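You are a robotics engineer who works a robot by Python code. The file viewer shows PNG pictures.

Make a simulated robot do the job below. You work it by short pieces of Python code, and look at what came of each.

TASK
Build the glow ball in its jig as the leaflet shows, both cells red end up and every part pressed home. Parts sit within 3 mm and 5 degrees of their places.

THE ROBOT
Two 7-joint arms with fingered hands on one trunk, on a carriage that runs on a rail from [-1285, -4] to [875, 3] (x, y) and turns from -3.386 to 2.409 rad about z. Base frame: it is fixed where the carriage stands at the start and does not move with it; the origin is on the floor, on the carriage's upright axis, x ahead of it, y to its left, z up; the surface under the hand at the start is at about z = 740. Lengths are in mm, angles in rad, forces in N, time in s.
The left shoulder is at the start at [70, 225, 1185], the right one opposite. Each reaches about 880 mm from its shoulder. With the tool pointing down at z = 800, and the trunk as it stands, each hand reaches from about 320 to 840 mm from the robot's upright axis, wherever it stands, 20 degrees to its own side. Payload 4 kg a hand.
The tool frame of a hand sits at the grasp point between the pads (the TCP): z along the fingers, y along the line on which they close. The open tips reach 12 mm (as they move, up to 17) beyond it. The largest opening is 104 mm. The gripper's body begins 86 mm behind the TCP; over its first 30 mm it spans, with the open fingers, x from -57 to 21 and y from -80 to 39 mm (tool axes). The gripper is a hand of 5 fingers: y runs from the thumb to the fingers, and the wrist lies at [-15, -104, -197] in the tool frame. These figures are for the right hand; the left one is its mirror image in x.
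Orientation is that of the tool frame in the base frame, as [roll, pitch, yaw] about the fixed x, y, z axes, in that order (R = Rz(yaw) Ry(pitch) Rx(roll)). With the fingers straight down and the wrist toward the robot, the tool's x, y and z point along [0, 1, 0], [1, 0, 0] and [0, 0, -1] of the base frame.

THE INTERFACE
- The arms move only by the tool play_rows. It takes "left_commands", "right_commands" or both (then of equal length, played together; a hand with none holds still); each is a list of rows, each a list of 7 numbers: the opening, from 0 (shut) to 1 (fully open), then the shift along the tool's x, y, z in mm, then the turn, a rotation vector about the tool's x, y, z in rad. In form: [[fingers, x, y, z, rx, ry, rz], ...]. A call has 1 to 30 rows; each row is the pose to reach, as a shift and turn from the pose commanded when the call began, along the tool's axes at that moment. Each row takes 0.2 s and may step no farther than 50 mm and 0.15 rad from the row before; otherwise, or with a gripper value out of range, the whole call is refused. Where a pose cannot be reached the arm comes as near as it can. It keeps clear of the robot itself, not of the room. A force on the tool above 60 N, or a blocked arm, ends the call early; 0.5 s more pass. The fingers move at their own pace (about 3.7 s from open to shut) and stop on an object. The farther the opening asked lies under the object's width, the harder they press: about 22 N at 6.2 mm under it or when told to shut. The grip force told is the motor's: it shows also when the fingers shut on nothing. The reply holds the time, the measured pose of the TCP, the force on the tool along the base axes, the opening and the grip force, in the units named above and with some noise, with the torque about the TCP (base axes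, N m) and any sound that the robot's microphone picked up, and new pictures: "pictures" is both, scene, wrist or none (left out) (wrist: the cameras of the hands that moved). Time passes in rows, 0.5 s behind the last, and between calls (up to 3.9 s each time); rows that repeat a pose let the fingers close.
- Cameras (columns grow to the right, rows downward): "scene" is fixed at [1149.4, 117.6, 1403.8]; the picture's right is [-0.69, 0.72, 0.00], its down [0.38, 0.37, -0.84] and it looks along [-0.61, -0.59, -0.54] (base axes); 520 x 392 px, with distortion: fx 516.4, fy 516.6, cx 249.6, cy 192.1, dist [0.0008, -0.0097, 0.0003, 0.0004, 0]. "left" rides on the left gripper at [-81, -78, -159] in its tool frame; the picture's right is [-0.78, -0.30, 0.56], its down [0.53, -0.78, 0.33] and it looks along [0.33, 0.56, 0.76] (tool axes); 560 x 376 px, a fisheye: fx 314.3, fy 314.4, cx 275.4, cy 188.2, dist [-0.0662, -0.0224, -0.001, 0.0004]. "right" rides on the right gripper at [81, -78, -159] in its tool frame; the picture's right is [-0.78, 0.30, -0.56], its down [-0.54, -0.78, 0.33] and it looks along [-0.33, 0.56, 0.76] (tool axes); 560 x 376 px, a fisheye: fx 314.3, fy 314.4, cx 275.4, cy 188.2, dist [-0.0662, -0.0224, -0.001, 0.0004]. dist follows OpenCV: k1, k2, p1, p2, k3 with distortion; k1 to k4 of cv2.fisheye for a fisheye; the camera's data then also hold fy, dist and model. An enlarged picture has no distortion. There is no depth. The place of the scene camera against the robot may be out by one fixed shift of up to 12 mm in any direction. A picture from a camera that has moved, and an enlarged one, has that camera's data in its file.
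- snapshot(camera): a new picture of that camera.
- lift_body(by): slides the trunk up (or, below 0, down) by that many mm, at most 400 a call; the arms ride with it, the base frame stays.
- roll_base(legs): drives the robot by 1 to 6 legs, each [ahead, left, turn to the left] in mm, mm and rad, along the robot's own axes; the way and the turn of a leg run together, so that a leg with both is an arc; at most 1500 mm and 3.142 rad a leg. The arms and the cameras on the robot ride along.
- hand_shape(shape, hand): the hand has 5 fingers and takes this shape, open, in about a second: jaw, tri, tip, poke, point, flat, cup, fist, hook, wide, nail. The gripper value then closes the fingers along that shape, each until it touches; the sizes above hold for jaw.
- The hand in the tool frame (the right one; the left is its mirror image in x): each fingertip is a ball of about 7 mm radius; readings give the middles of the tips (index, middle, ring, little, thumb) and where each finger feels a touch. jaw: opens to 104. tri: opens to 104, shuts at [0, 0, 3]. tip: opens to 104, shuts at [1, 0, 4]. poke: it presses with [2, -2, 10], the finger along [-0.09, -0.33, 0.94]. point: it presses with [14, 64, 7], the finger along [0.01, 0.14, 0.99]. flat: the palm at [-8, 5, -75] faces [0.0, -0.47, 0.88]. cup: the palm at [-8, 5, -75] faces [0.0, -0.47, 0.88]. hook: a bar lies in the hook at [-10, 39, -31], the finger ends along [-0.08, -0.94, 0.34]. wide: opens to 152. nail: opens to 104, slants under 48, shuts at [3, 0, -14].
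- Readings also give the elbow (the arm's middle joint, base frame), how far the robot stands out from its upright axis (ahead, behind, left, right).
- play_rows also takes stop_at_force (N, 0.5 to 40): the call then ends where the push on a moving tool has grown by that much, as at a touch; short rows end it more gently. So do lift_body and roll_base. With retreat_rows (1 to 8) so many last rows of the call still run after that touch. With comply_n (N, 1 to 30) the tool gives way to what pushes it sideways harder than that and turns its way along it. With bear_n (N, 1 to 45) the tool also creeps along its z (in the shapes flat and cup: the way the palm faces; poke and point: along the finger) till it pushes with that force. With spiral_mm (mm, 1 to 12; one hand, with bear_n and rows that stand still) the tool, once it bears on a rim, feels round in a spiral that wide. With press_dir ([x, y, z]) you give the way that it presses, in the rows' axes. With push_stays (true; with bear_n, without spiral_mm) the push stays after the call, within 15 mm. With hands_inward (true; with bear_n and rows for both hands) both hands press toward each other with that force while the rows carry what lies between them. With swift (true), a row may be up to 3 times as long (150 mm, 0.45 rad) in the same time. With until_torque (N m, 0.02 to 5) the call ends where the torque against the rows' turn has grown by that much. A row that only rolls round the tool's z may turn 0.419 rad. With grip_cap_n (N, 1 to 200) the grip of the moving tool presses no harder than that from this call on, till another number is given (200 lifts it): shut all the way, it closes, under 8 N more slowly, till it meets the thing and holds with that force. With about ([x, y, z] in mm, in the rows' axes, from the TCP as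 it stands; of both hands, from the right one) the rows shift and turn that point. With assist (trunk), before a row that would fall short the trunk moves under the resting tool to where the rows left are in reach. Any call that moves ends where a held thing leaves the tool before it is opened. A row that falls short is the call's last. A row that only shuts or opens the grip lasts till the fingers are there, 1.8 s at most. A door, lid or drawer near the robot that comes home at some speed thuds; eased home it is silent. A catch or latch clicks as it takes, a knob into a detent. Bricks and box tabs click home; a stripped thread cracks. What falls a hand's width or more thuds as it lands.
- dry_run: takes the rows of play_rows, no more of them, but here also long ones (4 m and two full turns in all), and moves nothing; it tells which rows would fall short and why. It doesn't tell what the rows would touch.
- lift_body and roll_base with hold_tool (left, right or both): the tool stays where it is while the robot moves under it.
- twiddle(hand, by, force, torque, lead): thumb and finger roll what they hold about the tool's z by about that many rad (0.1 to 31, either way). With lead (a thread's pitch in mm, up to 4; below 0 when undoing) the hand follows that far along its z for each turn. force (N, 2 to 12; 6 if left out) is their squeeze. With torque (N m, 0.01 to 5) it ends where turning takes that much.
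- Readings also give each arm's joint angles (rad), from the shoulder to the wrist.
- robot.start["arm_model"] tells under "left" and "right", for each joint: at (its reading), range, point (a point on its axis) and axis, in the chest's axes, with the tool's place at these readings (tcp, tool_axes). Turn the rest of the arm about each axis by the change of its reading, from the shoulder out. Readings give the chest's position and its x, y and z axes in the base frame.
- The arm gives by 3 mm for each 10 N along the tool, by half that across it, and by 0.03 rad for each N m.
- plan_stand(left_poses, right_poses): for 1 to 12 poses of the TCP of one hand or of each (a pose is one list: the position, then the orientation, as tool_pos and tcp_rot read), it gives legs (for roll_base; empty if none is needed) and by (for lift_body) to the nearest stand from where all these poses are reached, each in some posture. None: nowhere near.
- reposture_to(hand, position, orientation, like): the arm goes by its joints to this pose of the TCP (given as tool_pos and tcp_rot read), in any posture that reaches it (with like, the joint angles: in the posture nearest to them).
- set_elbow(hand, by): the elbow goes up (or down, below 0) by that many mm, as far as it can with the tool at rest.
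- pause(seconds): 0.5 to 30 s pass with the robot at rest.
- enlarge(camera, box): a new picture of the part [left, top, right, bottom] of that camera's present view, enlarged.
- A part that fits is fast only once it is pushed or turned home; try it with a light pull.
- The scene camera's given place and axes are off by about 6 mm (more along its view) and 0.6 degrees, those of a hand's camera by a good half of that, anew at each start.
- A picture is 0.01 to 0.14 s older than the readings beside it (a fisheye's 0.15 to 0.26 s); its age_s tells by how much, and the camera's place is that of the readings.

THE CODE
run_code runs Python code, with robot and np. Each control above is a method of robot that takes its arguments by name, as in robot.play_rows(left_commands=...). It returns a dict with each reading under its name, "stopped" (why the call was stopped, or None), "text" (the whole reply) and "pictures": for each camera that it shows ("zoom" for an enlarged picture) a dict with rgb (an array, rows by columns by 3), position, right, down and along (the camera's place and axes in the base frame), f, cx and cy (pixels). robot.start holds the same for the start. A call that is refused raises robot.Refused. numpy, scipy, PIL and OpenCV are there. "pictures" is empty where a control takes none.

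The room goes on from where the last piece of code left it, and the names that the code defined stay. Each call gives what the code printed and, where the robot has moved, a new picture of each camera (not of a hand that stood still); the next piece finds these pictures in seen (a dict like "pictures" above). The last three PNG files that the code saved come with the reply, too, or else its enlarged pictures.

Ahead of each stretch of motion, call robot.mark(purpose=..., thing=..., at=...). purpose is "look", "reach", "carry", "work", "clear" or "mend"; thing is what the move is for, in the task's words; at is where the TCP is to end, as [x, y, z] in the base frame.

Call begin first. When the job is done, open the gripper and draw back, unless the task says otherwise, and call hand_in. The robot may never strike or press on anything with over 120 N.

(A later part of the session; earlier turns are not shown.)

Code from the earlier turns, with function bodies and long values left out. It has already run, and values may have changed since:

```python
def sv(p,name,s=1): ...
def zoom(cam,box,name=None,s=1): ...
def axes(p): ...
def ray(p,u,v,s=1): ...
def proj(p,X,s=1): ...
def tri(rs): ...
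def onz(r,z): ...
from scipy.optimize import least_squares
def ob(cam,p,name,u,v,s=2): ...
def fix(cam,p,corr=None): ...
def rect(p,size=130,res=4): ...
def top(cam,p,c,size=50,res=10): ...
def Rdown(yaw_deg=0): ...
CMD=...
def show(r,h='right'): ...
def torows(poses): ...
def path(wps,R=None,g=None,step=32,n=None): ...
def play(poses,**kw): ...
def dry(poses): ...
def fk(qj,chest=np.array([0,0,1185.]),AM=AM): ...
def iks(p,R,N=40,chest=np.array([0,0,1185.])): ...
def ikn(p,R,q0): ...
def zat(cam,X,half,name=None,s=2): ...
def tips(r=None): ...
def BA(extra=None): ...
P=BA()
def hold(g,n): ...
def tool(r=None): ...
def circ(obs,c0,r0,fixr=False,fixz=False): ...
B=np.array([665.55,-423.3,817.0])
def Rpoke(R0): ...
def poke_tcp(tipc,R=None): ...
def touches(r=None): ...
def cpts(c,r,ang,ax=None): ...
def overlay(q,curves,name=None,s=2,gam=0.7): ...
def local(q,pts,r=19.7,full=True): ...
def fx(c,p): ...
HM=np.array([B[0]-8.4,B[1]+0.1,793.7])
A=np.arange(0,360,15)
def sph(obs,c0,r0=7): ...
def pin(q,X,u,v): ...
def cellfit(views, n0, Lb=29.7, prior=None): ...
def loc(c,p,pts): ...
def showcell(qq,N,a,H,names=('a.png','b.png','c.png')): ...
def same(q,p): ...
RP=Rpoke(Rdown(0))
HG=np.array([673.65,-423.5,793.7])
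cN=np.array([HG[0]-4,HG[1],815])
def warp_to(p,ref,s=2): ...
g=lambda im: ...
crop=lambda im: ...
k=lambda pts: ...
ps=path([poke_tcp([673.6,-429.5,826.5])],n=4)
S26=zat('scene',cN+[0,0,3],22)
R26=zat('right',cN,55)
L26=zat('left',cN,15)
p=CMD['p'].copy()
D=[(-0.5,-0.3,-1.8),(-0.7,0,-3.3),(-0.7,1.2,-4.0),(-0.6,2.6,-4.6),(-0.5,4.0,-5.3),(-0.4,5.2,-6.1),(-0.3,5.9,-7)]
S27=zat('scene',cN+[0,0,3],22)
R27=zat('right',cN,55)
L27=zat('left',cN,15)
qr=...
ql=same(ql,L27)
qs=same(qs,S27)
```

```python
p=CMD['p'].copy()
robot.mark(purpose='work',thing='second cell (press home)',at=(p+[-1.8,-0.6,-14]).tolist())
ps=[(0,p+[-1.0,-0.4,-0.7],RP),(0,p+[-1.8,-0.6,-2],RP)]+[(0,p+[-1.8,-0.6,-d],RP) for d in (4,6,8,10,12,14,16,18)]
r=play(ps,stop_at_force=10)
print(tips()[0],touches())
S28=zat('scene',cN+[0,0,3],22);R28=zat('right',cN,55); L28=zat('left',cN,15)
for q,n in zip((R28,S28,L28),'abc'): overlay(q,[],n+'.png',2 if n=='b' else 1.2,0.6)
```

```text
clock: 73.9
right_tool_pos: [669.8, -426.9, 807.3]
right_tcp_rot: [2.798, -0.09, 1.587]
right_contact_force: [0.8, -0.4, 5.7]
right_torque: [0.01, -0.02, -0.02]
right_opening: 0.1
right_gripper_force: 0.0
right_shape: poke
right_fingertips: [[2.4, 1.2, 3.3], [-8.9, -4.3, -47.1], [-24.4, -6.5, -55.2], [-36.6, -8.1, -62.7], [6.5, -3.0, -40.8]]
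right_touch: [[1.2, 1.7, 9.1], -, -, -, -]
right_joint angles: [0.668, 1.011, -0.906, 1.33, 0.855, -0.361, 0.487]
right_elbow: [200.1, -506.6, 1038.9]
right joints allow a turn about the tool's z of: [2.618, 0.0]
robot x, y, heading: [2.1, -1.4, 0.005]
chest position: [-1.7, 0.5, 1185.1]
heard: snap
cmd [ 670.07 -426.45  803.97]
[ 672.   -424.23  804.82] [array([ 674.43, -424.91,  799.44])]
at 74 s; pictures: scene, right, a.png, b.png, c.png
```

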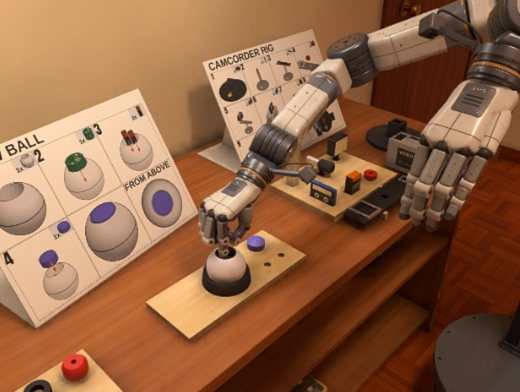

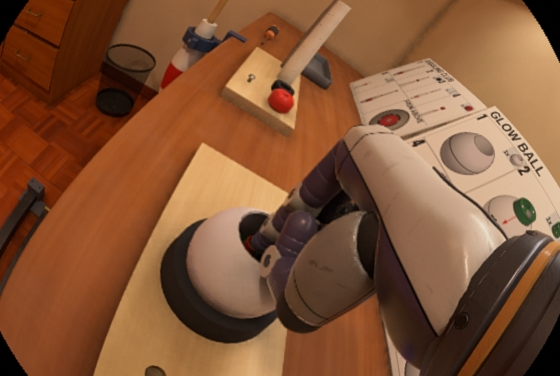

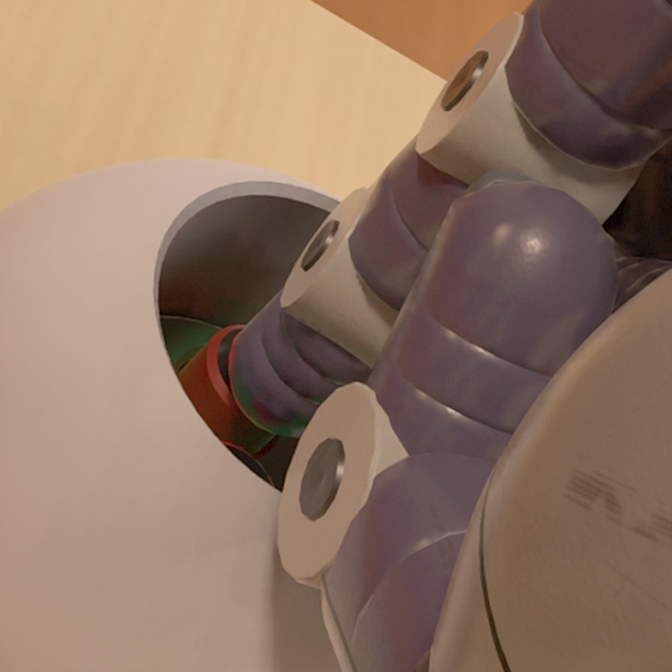

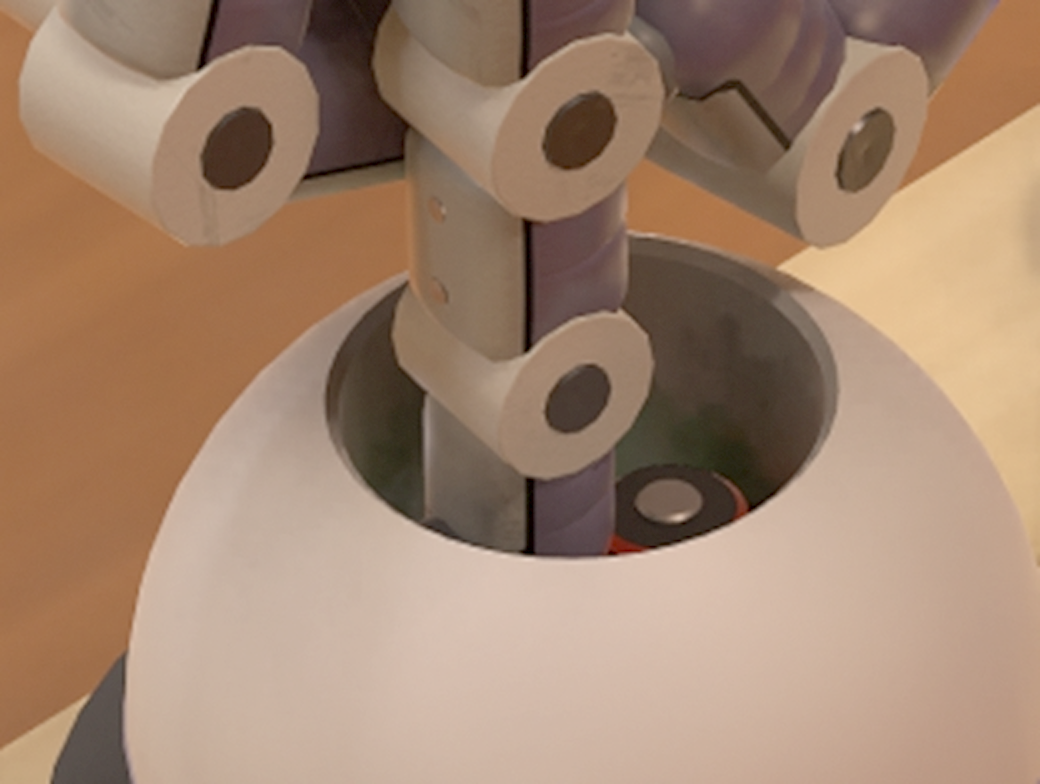

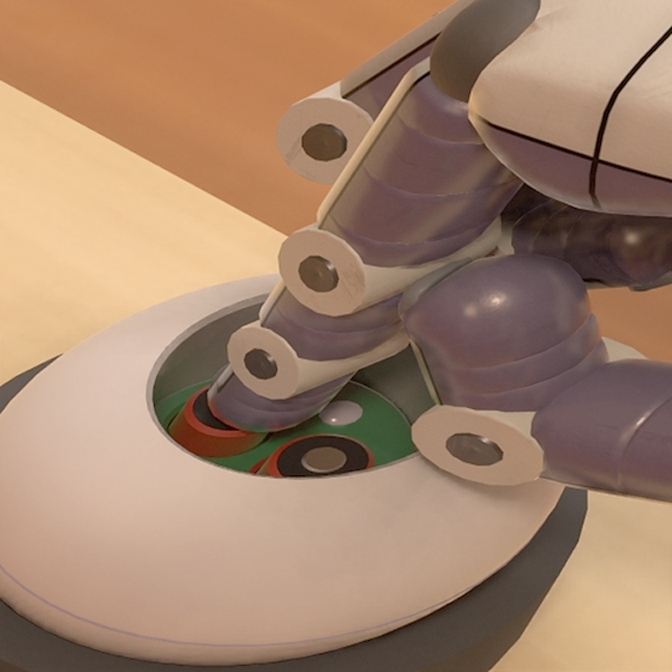

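```python
robot.mark(purpose='clear',thing='second cell',at=[660,-428,850])
r=play(path([CMD['p']+[0,0,30],[660,-428,850]],R=Rdown(0),n=7))
robot.mark(purpose='reach',thing='purple cap',at=[557,-453,765])
r=robot.hand_shape(shape='tri',hand='right'); show(r); CMD['g']=1.0
R29=zat('right',B,45); S29=zat('scene',B,22); L29=zat('left',B,15)
for q,n in zip((R29,S29,L29),'abc'): overlay(q,[],n+'.png',2,0.7)
```

```text
clock: 75.8
right_tool_pos: [658.8, -427.7, 850.7]
right_tcp_rot: [-3.138, -0.002, 1.571]
right_contact_force: [0.0, 0.1, -0.6]
right_torque: [-0.01, -0.01, 0.01]
right_opening: 0.1
right_gripper_force: 0.1
right_shape: poke
right_fingertips: [[1.9, 0.8, 3.2], [-8.9, -4.3, -47.1], [-24.4, -6.5, -55.2], [-36.6, -8.1, -62.7], [6.5, -3.0, -40.8]]
right_joint angles: [0.935, 0.981, -0.991, 1.304, 1.059, -0.89, 0.3]
right_elbow: [237.1, -497.3, 1073.2]
right joints allow a turn about the tool's z of: [2.094, -1.222]
robot x, y, heading: [2.1, -1.4, 0.005]
chest position: [-0.5, -0.6, 1184.1]
cmd [ 660. -428.  850.]
clock: 76.7
right_tool_pos: [658.5, -427.9, 850.7]
right_tcp_rot: [-3.14, -0.002, 1.57]
right_contact_force: [-0.5, 0.1, 0.6]
right_torque: [0.0, -0.01, -0.03]
right_opening: 95.5
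right_gripper_force: 0.1
right_shape: tri
right_fingertips: [[6.7, 56.0, 4.1], [-9.4, 50.7, 5.4], [-24.4, -6.5, -55.2], [-36.6, -8.1, -62.7], [0.4, -56.0, 3.3]]
right_joint angles: [0.934, 0.983, -0.99, 1.306, 1.058, -0.887, 0.302]
right_elbow: [238.5, -497.2, 1072.2]
robot x, y, heading: [2.1, -1.4, 0.005]
chest position: [-0.7, -0.7, 1184.1]
at 77 s; pictures: scene, right, a.png, b.png, c.png
```

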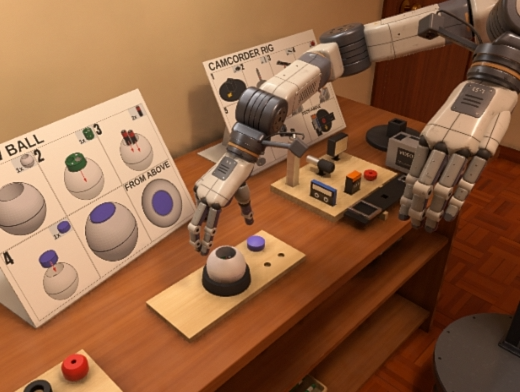

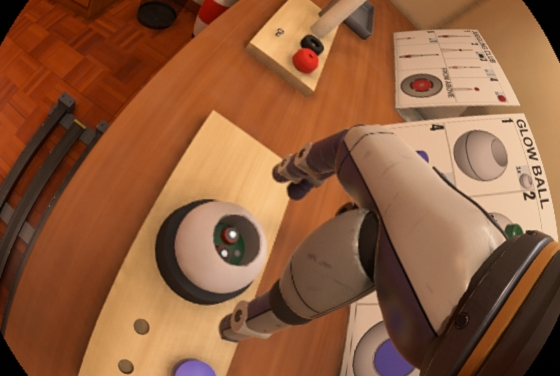

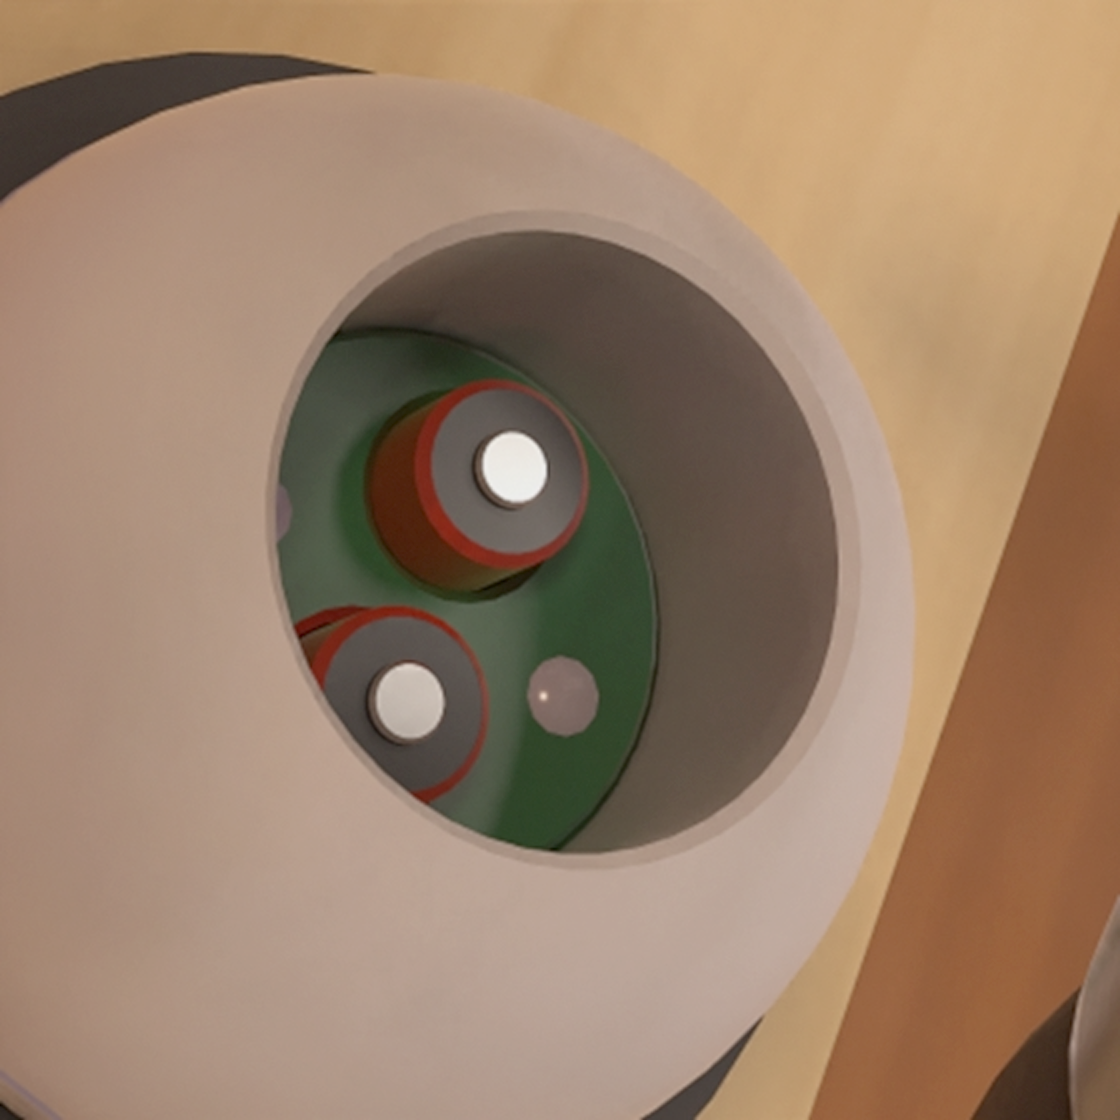

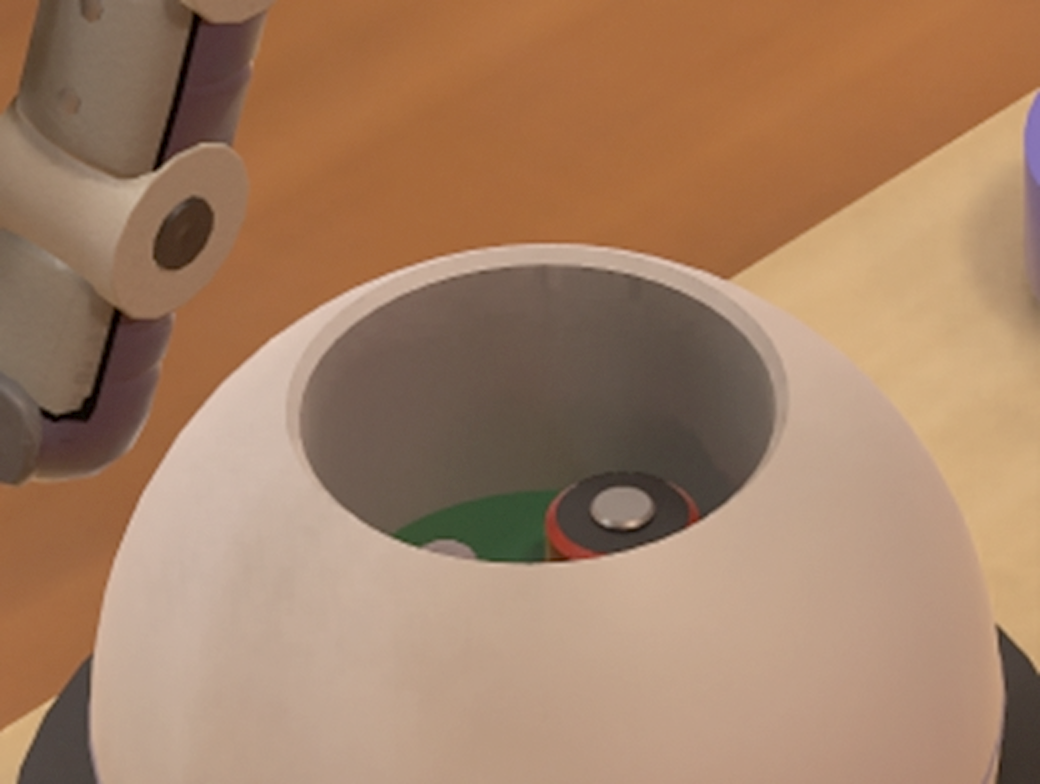

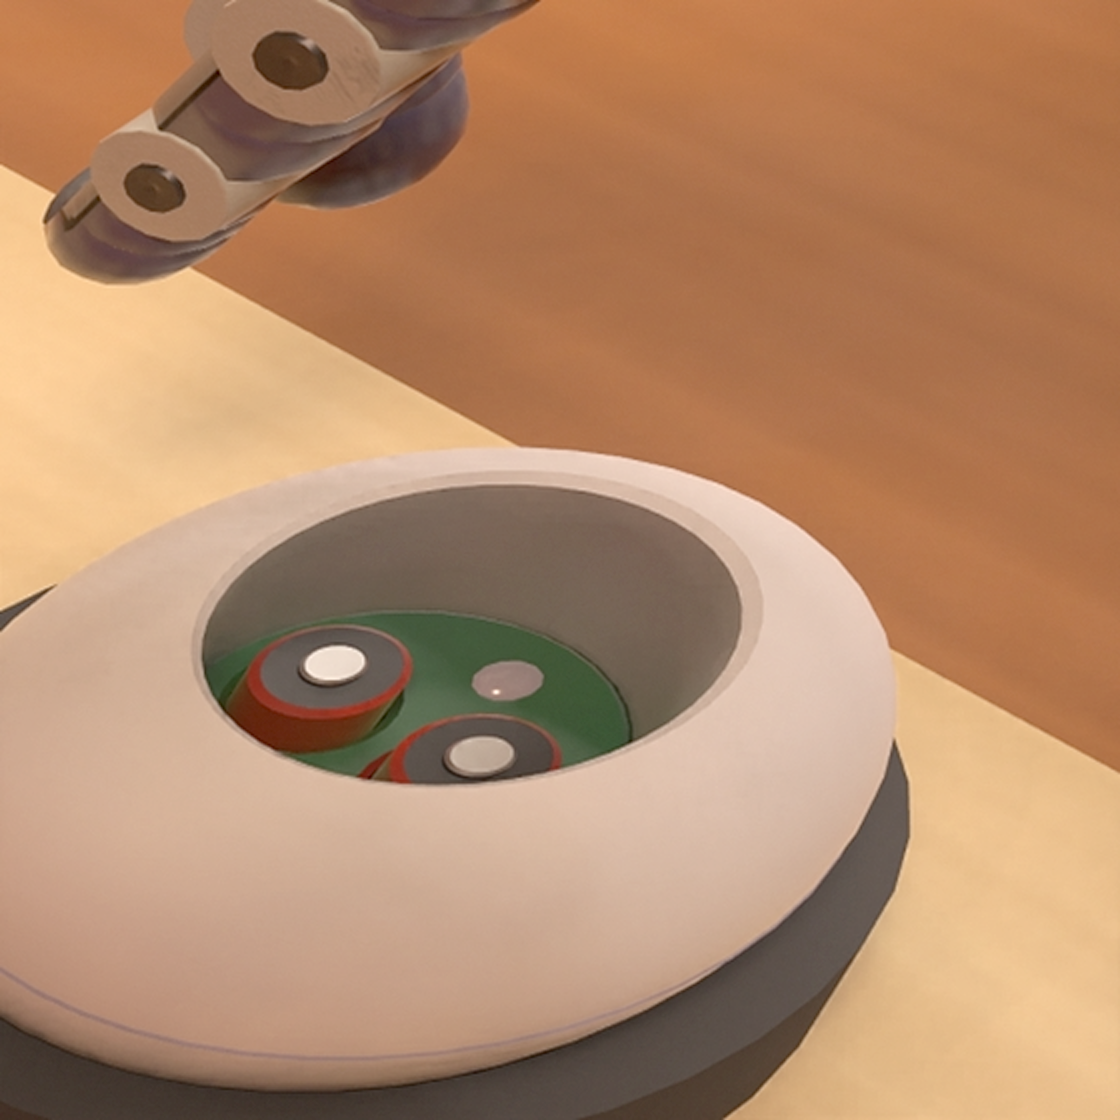

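```python
qr=loc('right',R29,[(265,510),(282,400),(346,295),(436,232),(535,211),(655,233),(767,313),(838,430),(860,555),(838,690),(768,795),(678,854),(580,869),(470,846),(358,754),(292,645)])
ql=loc('left',L29,[(191,651),(220,581),(325,506),(415,479),(510,470),(635,487),(735,544),(763,608),(720,694),(615,759),(440,787),(325,772),(230,721)])
for z in (801,801.5,802):
    print(z,onz(ray(qr,410,700,2),z)-HM,onz(ray(ql,482,755,2),z)-HM,'|',onz(ray(qr,514,467,2),z)-HG,onz(ray(ql,335,663,2),z)-HG)
Sc=zat('scene',P['cap']-[0,0,5],22); c=P['cap']
overlay(fix('scene',Sc),[cpts([c[0],c[1],765.5],18,A),cpts([c[0],c[1],751.5],18,A)],'a.png',2,0.7);
```

```text
right [-0.47  0.46 -0.18] 0.17
left [ 0.97  0.25 -0.64] 0.27
801 [ 0.09 -0.26  7.3 ] [-0.09 -0.25  7.3 ] | [ 0.31 -0.06  7.3 ] [ 0.35 -0.09  7.3 ]
801.5 [-0.09 -0.08  7.8 ] [-0.23  0.05  7.8 ] | [0.09 0.11 7.8 ] [0.19 0.21 7.8 ]
802 [-0.27  0.09  8.3 ] [-0.37  0.34  8.3 ] | [-0.14  0.29  8.3 ] [0.03 0.51 8.3 ]
at 77 s; pictures: a.png
```

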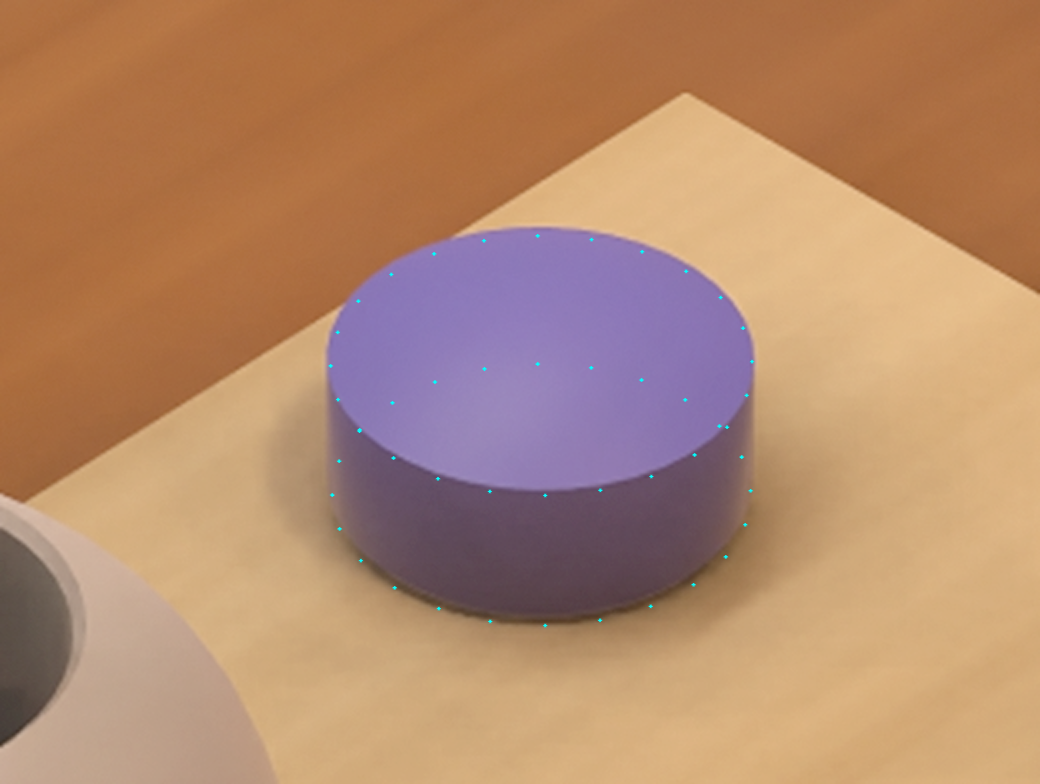

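```python
cC=P['cap']
ps=path([[585,-446,838],[557.8,-452.6,795],[557.8,-452.6,765.5]],g=0.5,n=12)
r=play(ps+ps[-1:])
R30=zat('right',cC,62,'a.png',1.6); S30=zat('scene',cC,32,'b.png')
print(tips())
```

```text
clock: 79.7
right_tool_pos: [557.2, -451.9, 765.7]
right_tcp_rot: [-3.14, -0.002, 1.57]
right_contact_force: [-0.9, 0.0, 0.7]
right_torque: [-0.03, 0.0, 0.01]
right_opening: 52.0
right_gripper_force: 0.0
right_shape: tri
right_fingertips: [[8.0, 32.7, 3.8], [-8.9, 32.7, 4.5], [-24.4, -6.5, -55.2], [-36.6, -8.1, -62.7], [-0.2, -34.3, 3.5]]
right_joint angles: [0.649, 1.199, -1.045, 1.527, 0.962, -0.611, 0.497]
right_elbow: [163.7, -535.1, 1080.7]
right joints allow a turn about the tool's z of: [2.967, -0.175]
robot x, y, heading: [2.1, -1.4, 0.005]
chest position: [-0.2, -0.2, 1185.4]
cmd [ 557.8 -452.6  765.5]
[[ 589.9  -443.92  761.86]
 [ 589.89 -460.82  761.13]
 [ 550.77 -476.41  820.86]
 [ 549.17 -488.62  828.34]
 [ 522.89 -452.07  762.25]]
at 80 s; pictures: scene, right, a.png, b.png
```

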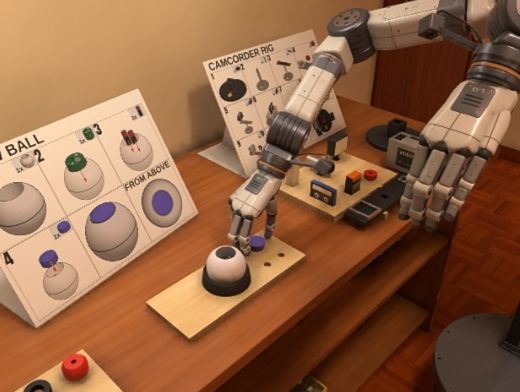

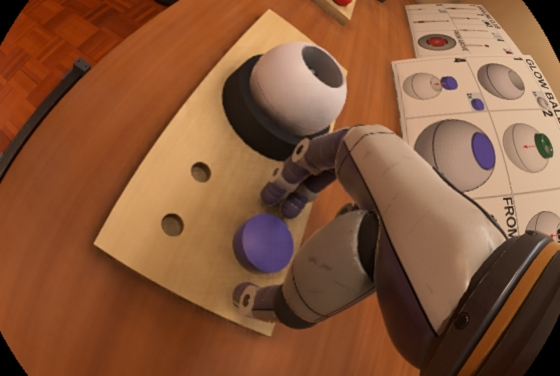

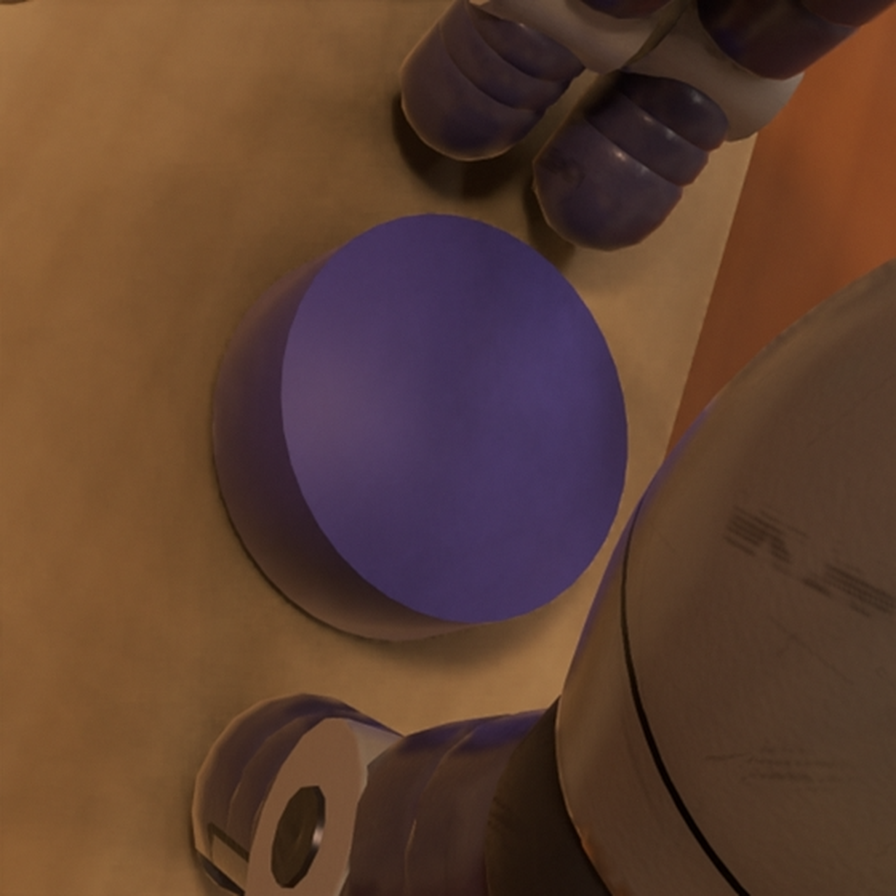

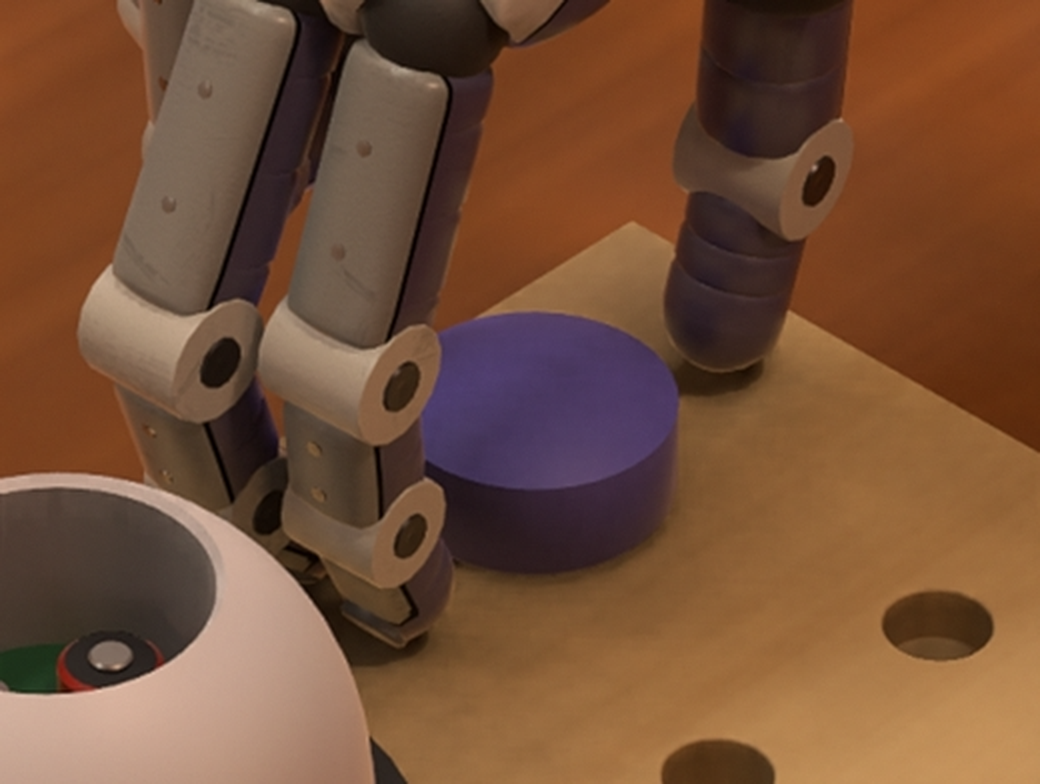

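```python
r=play(hold(0.0,3),grip_cap_n=6)
R31=zat('right',cC,62,'a.png',2); S31=zat('scene',cC,32,'b.png')
print(tips()[[0,1,4]],touches())
```

```text
clock: 81.9
right_tool_pos: [557.5, -451.9, 765.7]
right_tcp_rot: [-3.14, -0.002, 1.57]
right_contact_force: [-0.3, -0.9, -0.1]
right_mean force: [-0.07, -0.02, 0.2]
right_torque: [-0.02, 0.0, 0.01]
right_opening: 30.4
right_gripper_force: 4.7
right_shape: tri
right_fingertips: [[9.2, 22.0, 4.0], [-9.2, 22.2, 4.2], [-25.1, -6.6, -61.6], [-36.4, -6.6, -68.2], [1.1, -23.9, 3.1]]
right_touch: [[6.6, 17.2, 4.9], [-6.7, 17.0, 4.9], -, -, [0.8, -17.5, 2.7]]
right_joint angles: [0.649, 1.199, -1.045, 1.527, 0.962, -0.611, 0.497]
right_elbow: [163.3, -530.7, 1082.6]
right joints allow a turn about the tool's z of: [2.967, -0.175]
robot x, y, heading: [2.1, -1.4, 0.005]
chest position: [-0.1, -0.2, 1185.4]
cmd [ 557.8 -452.6  765.5]
[[ 579.5  -442.71  761.68]
 [ 579.69 -461.11  761.45]
 [ 533.6  -450.77  762.64]] [array([ 574.7 , -445.3 ,  760.79]), array([ 574.49, -458.6 ,  760.76]), array([ 540.  , -451.08,  763.03])]
at 82 s; pictures: scene, right, a.png, b.png
```

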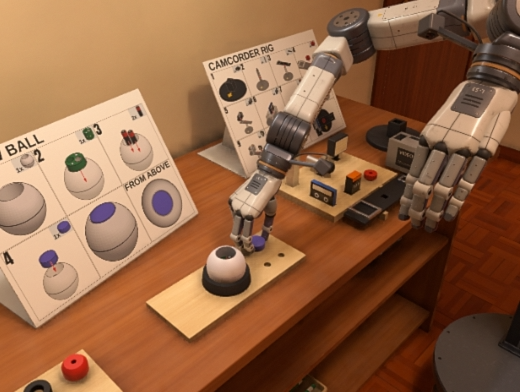

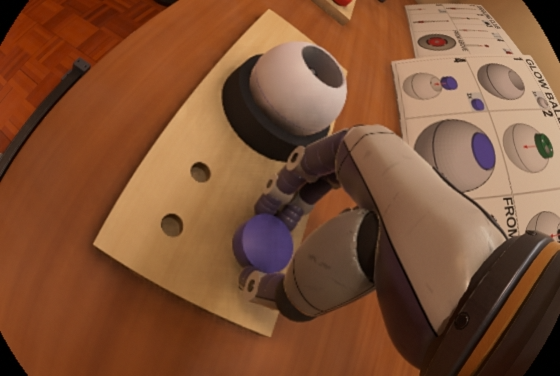

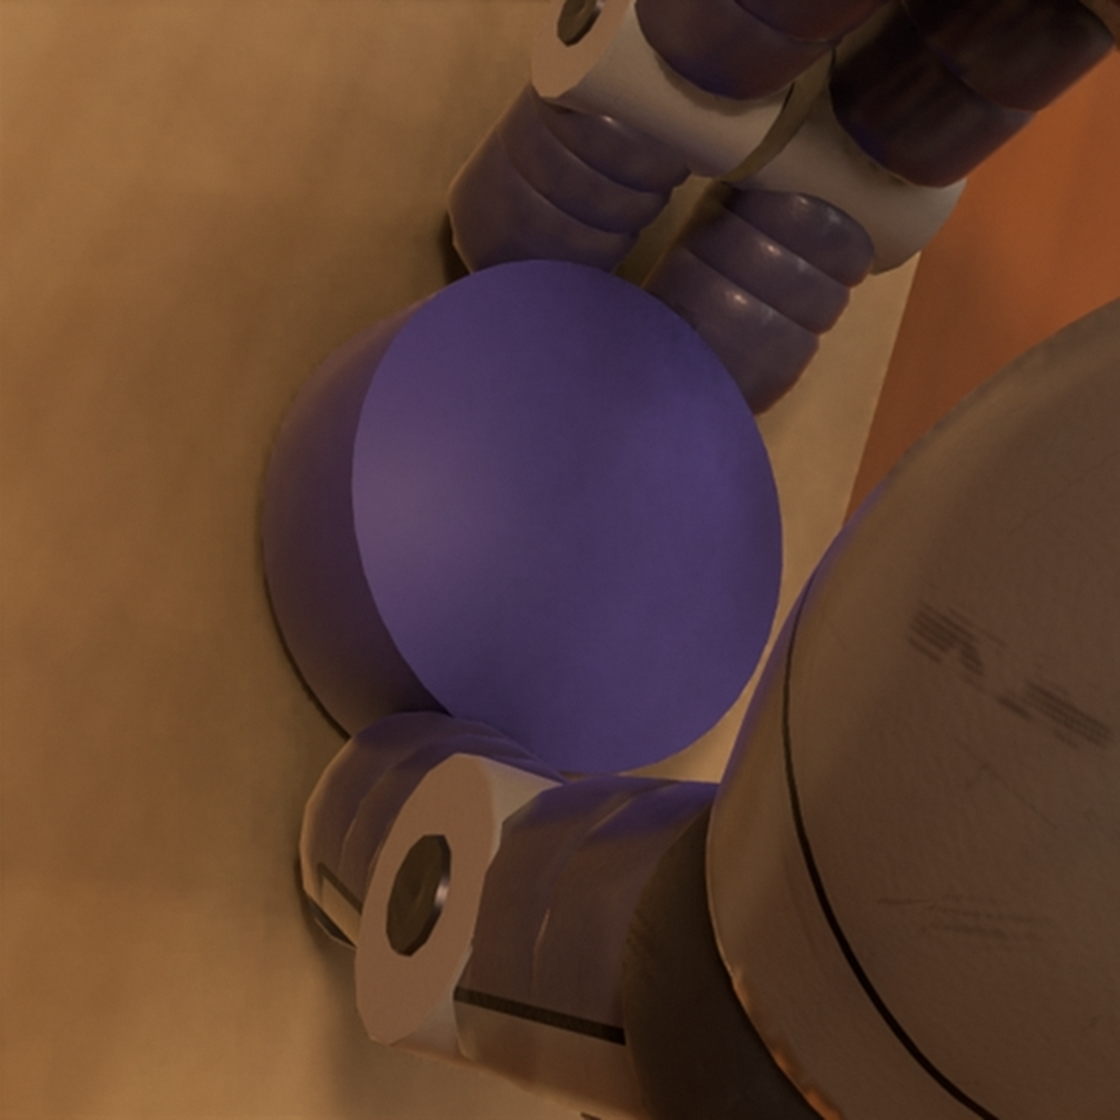

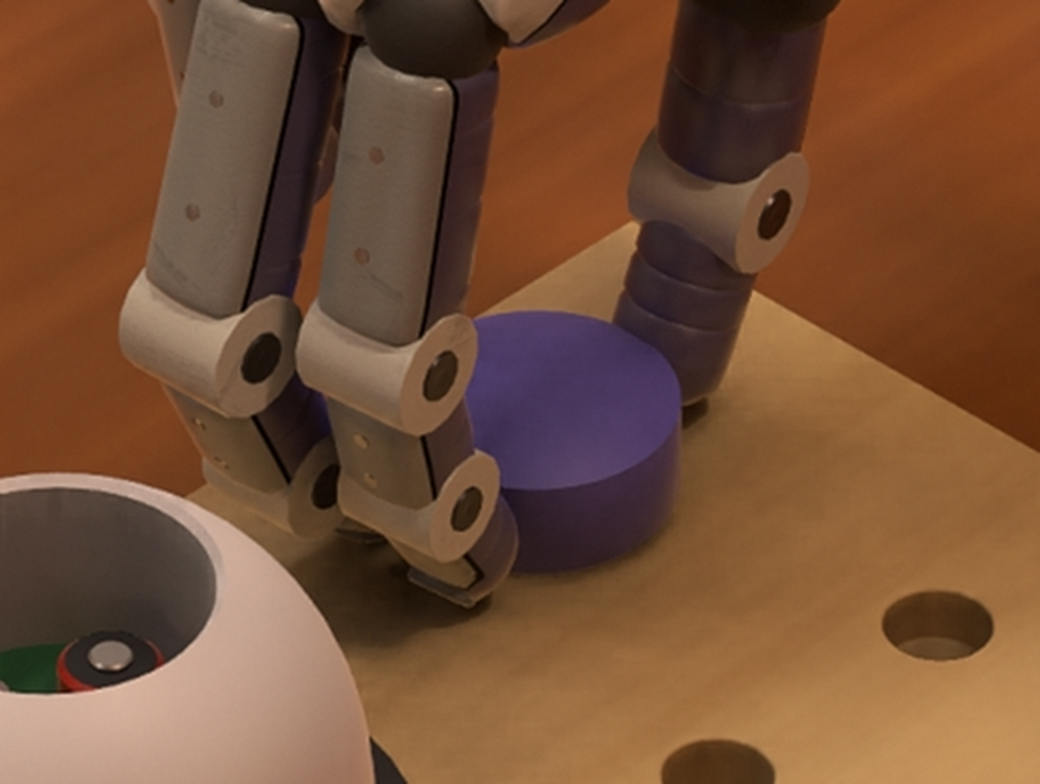

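```python
tg=np.array([B[0]+1.4,B[1]+0.8,834.])
robot.mark(purpose='carry',thing='purple cap',at=[float(tg[0]),float(tg[1]),826])
p0=CMD['p'].copy()
ps=path([p0+[2,0,40],np.r_[p0[:2]+(tg[:2]-p0[:2])*0.3,842],np.r_[p0[:2]+(tg[:2]-p0[:2])*0.78,852],tg+[0,0,6],tg],n=14)
r=play(ps+ps[-1:]*2)
cN=B+[0,0,8]
R32=zat('right',cN,62); S32=zat('scene',cN,26); L32=zat('left',cN,17)
for q,n in zip((R32,S32,L32),'abc'): overlay(q,[],n+'.png',2,0.7)
```

```text
clock: 85.2
right_tool_pos: [666.1, -421.2, 834.2]
right_tcp_rot: [-3.14, -0.002, 1.57]
right_contact_force: [-0.1, -0.6, -0.6]
right_mean force: [-0.66, 0.2, -0.22]
right_torque: [0.0, 0.0, -0.01]
right_opening: 29.6
right_gripper_force: 4.5
right_shape: tri
right_fingertips: [[7.7, 21.2, 3.8], [-9.2, 22.2, 4.2], [-24.4, -4.5, -63.8], [-36.6, -5.9, -69.1], [1.1, -23.9, 3.1]]
right_touch: [[6.3, 17.4, 4.0], [-7.5, 16.8, 3.8], -, -, [1.3, -17.9, 3.3]]
right_joint angles: [0.939, 0.946, -1.019, 1.262, 1.045, -0.855, 0.307]
right_elbow: [248.9, -490.7, 1066.3]
right joints allow a turn about the tool's z of: [1.92, -1.047]
robot x, y, heading: [2.1, -1.4, 0.005]
chest position: [-0.7, -0.6, 1185.2]
cmd [ 666.95 -422.5   834.  ]
at 85 s; pictures: scene, right, a.png, b.png, c.png
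```

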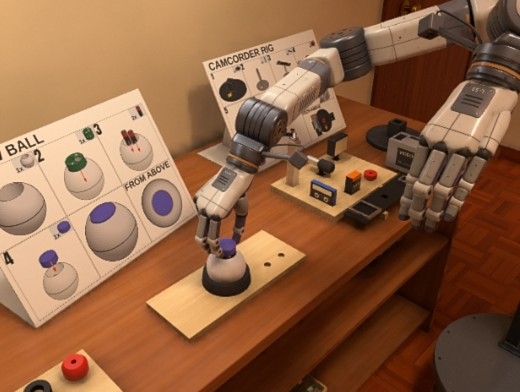

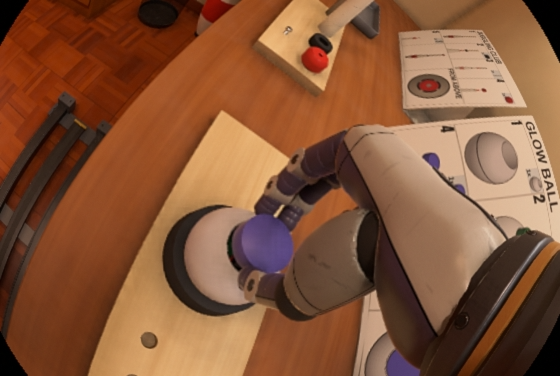

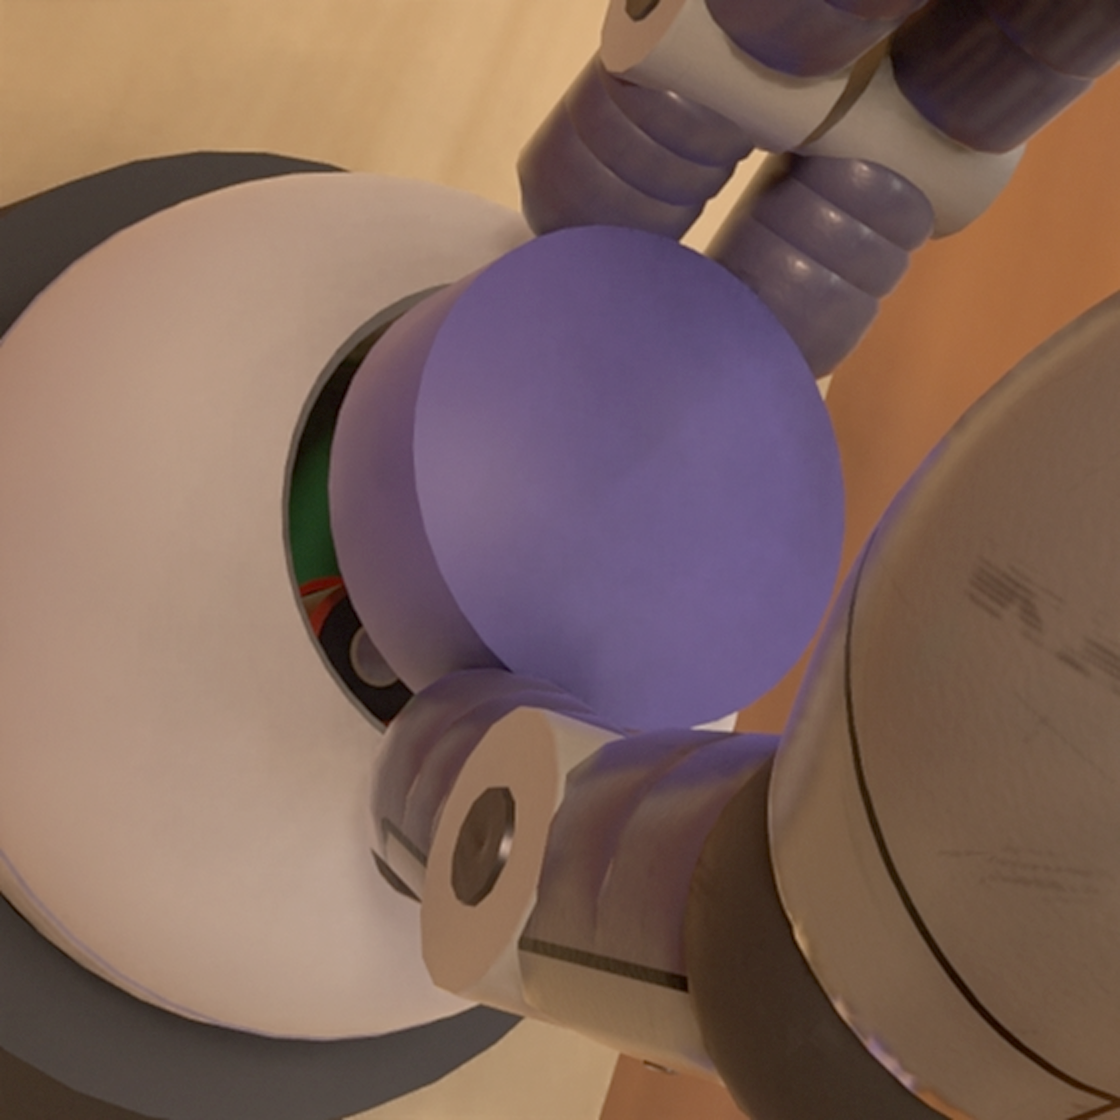

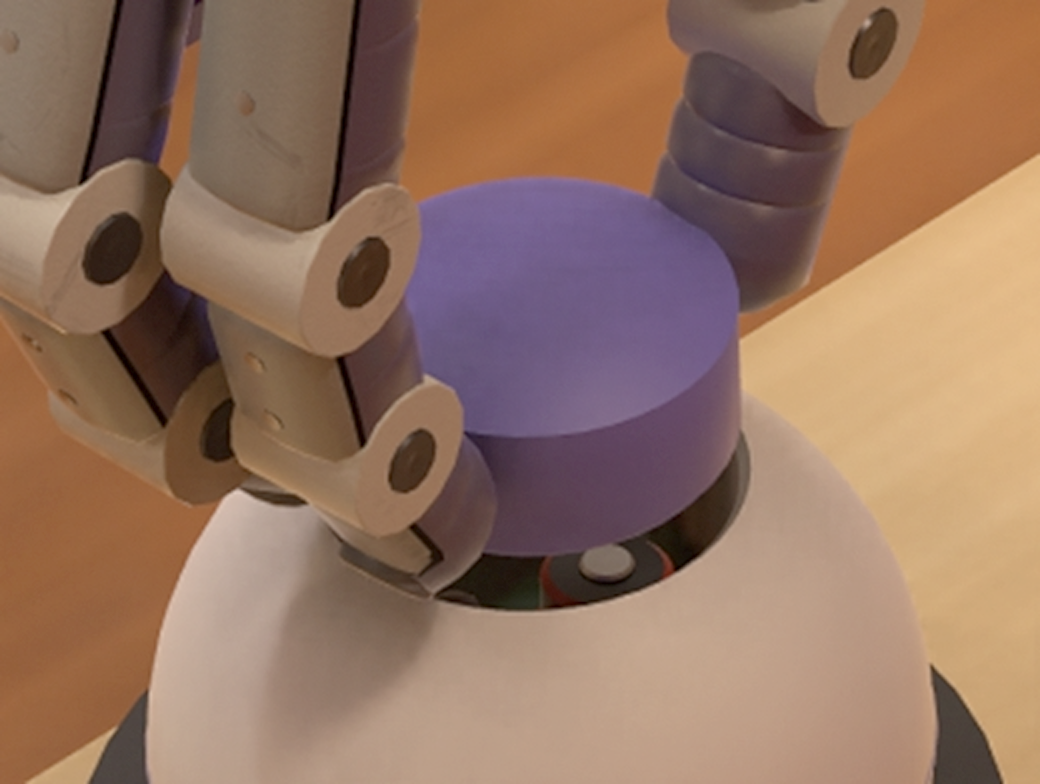

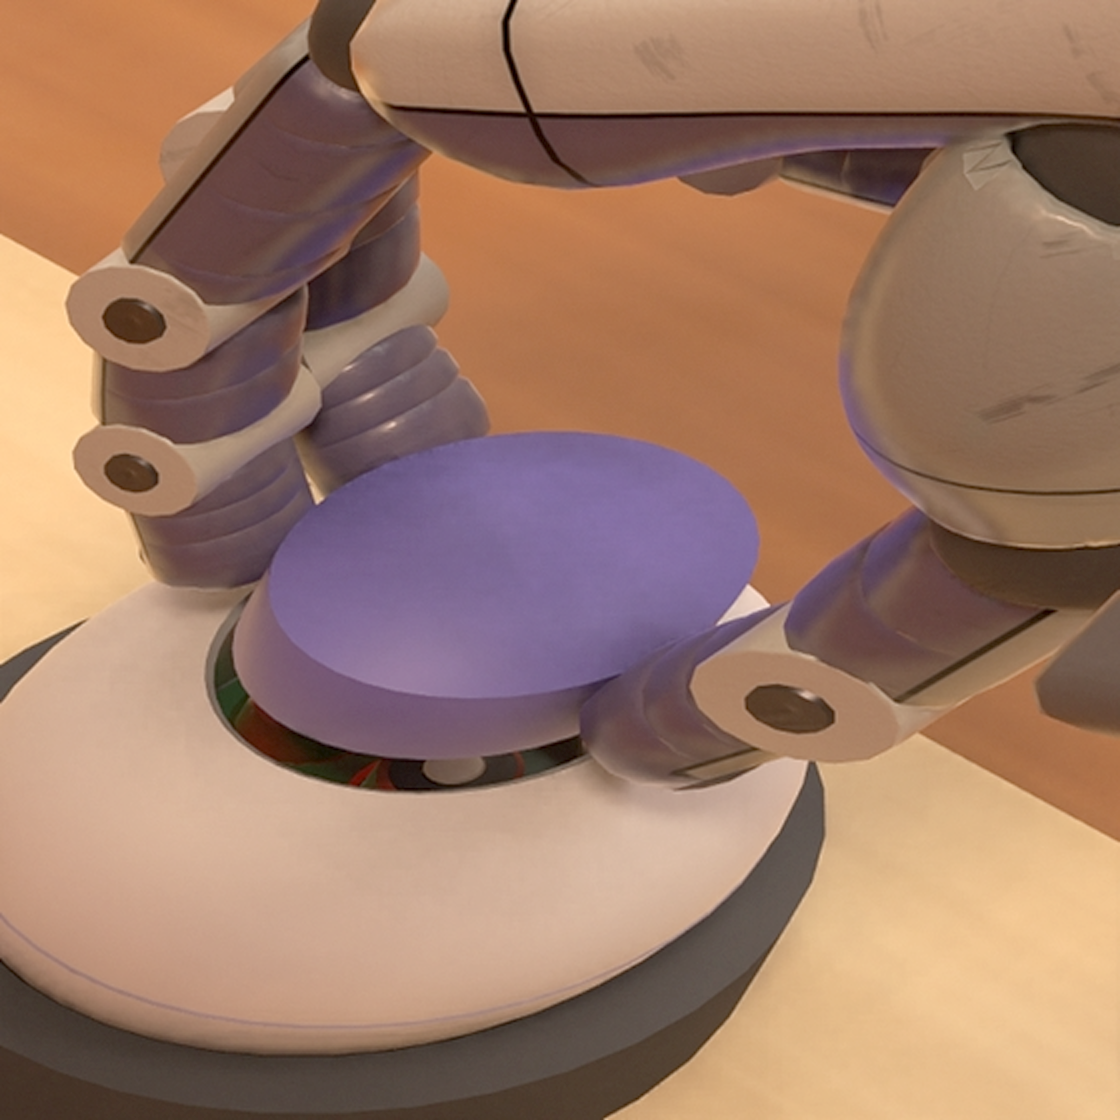

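```python
qr=loc('right',R32,[(282,510),(295,425),(335,355),(385,310),(435,287),(295,595),(330,668),(380,730)])
qs=same(qs,S32)
ql=loc('left',L32,[(205,673),(218,632),(235,737),(320,780),(430,795),(510,786),(580,763)])
print('nub1',tri([ray(qs,605,563,2),ray(ql,454,768,2)]))
def capfit(views,c0):
    def res(x):
        N=x[:3]; a=np.array([x[3],x[4],1.]); a/=np.linalg.norm(a); r=[]
        for q,top_,bot in views:
            for pts,L in ((top_,0),(bot,x[5])):
                c=N-a*L
                for u,v in pts:
                    o,d=ray(q,u,v,2); X=o+d*((c-o)@a)/(d@a); r.append(np.linalg.norm(X-c)-x[6])
        return r+[(x[5]-13.5)*.5]
    s=least_squares(res,np.r_[c0,0,0,13.5,18.2]); x=s.x; a=np.array([x[3],x[4],1.]); a/=np.linalg.norm(a)
    print('top',x[:3]-B,'tilt',np.degrees(x[3:5]),x[5:],'bottom',x[:3]-15*a-B,np.abs(s.fun).max().round(2)); return x[:3],a
N,a=capfit([(qr,[(413,460),(430,350),(490,265),(605,225),(700,252),(790,335),(835,440),(844,520),(820,630),(750,704),(430,570),(480,640)],[(329,480),(345,400),(345,585),(385,662)]),
 (qs,[(430,198),(540,177),(640,193),(715,240),(739,300),(705,373),(630,420),(530,437),(480,434)],[(530,556),(620,541),(690,503),(730,462)]),
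 (ql,[(269,583),(300,520),(400,458),(550,431),(680,452),(745,498),(759,543),(720,617),(570,688),(450,699),(350,680),(285,632)],[(233,655),(260,708),(340,748),(440,761),(540,747)])],B+[0,0,20])
```

```text
right [-0.91 -0.03  0.93] 0.17
left [ 0.82  0.28 -0.24] 0.2
nub1 (array([ 656.9, -423.2,  801.1]), [0.1, 0.1])
top [ 0.11  0.82 19.46] tilt [0.37 0.89] [13.35 18.43] bottom [0.01 0.59 4.46] 0.57
at 85 s; pictures: none, as the robot has not moved
```

```python
ps=[(0.0,np.array([666.9,-422.3,z]),CMD['R']) for z in (832.5,831,829.5,828,826.7,825.5,824.5)]
r=play(ps,stop_at_force=4)
R33=zat('right',cN,62); S33=zat('scene',cN,26); L33=zat('left',cN,17)
for q,n in zip((R33,S33,L33),'abc'): overlay(q,[],n+'.png',2,0.7)
```

```text
clock: 87.0
right_tool_pos: [666.3, -422.7, 826.0]
right_tcp_rot: [3.14, -0.001, 1.569]
right_contact_force: [0.0, -0.6, 2.4]
right_torque: [0.0, -0.01, 0.0]
right_opening: 29.6
right_gripper_force: 4.9
right_shape: tri
right_fingertips: [[7.7, 21.2, 3.8], [-9.2, 22.2, 4.2], [-24.4, -4.5, -63.8], [-36.6, -5.9, -69.1], [1.1, -23.9, 3.1]]
right_touch: [[5.6, 17.2, 3.6], [-6.0, 17.0, 5.6], -, -, [0.7, -18.2, 3.2]]
right_joint angles: [0.929, 0.937, -1.019, 1.244, 1.042, -0.838, 0.302]
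right_elbow: [248.5, -486.2, 1064.6]
right joints allow a turn about the tool's z of: [1.92, -1.047]
robot x, y, heading: [2.1, -1.4, 0.005]
chest position: [-1.0, -0.5, 1185.2]
cmd [ 666.9 -422.3  824.5]
at 87 s; pictures: scene, right, a.png, b.png, c.png
```

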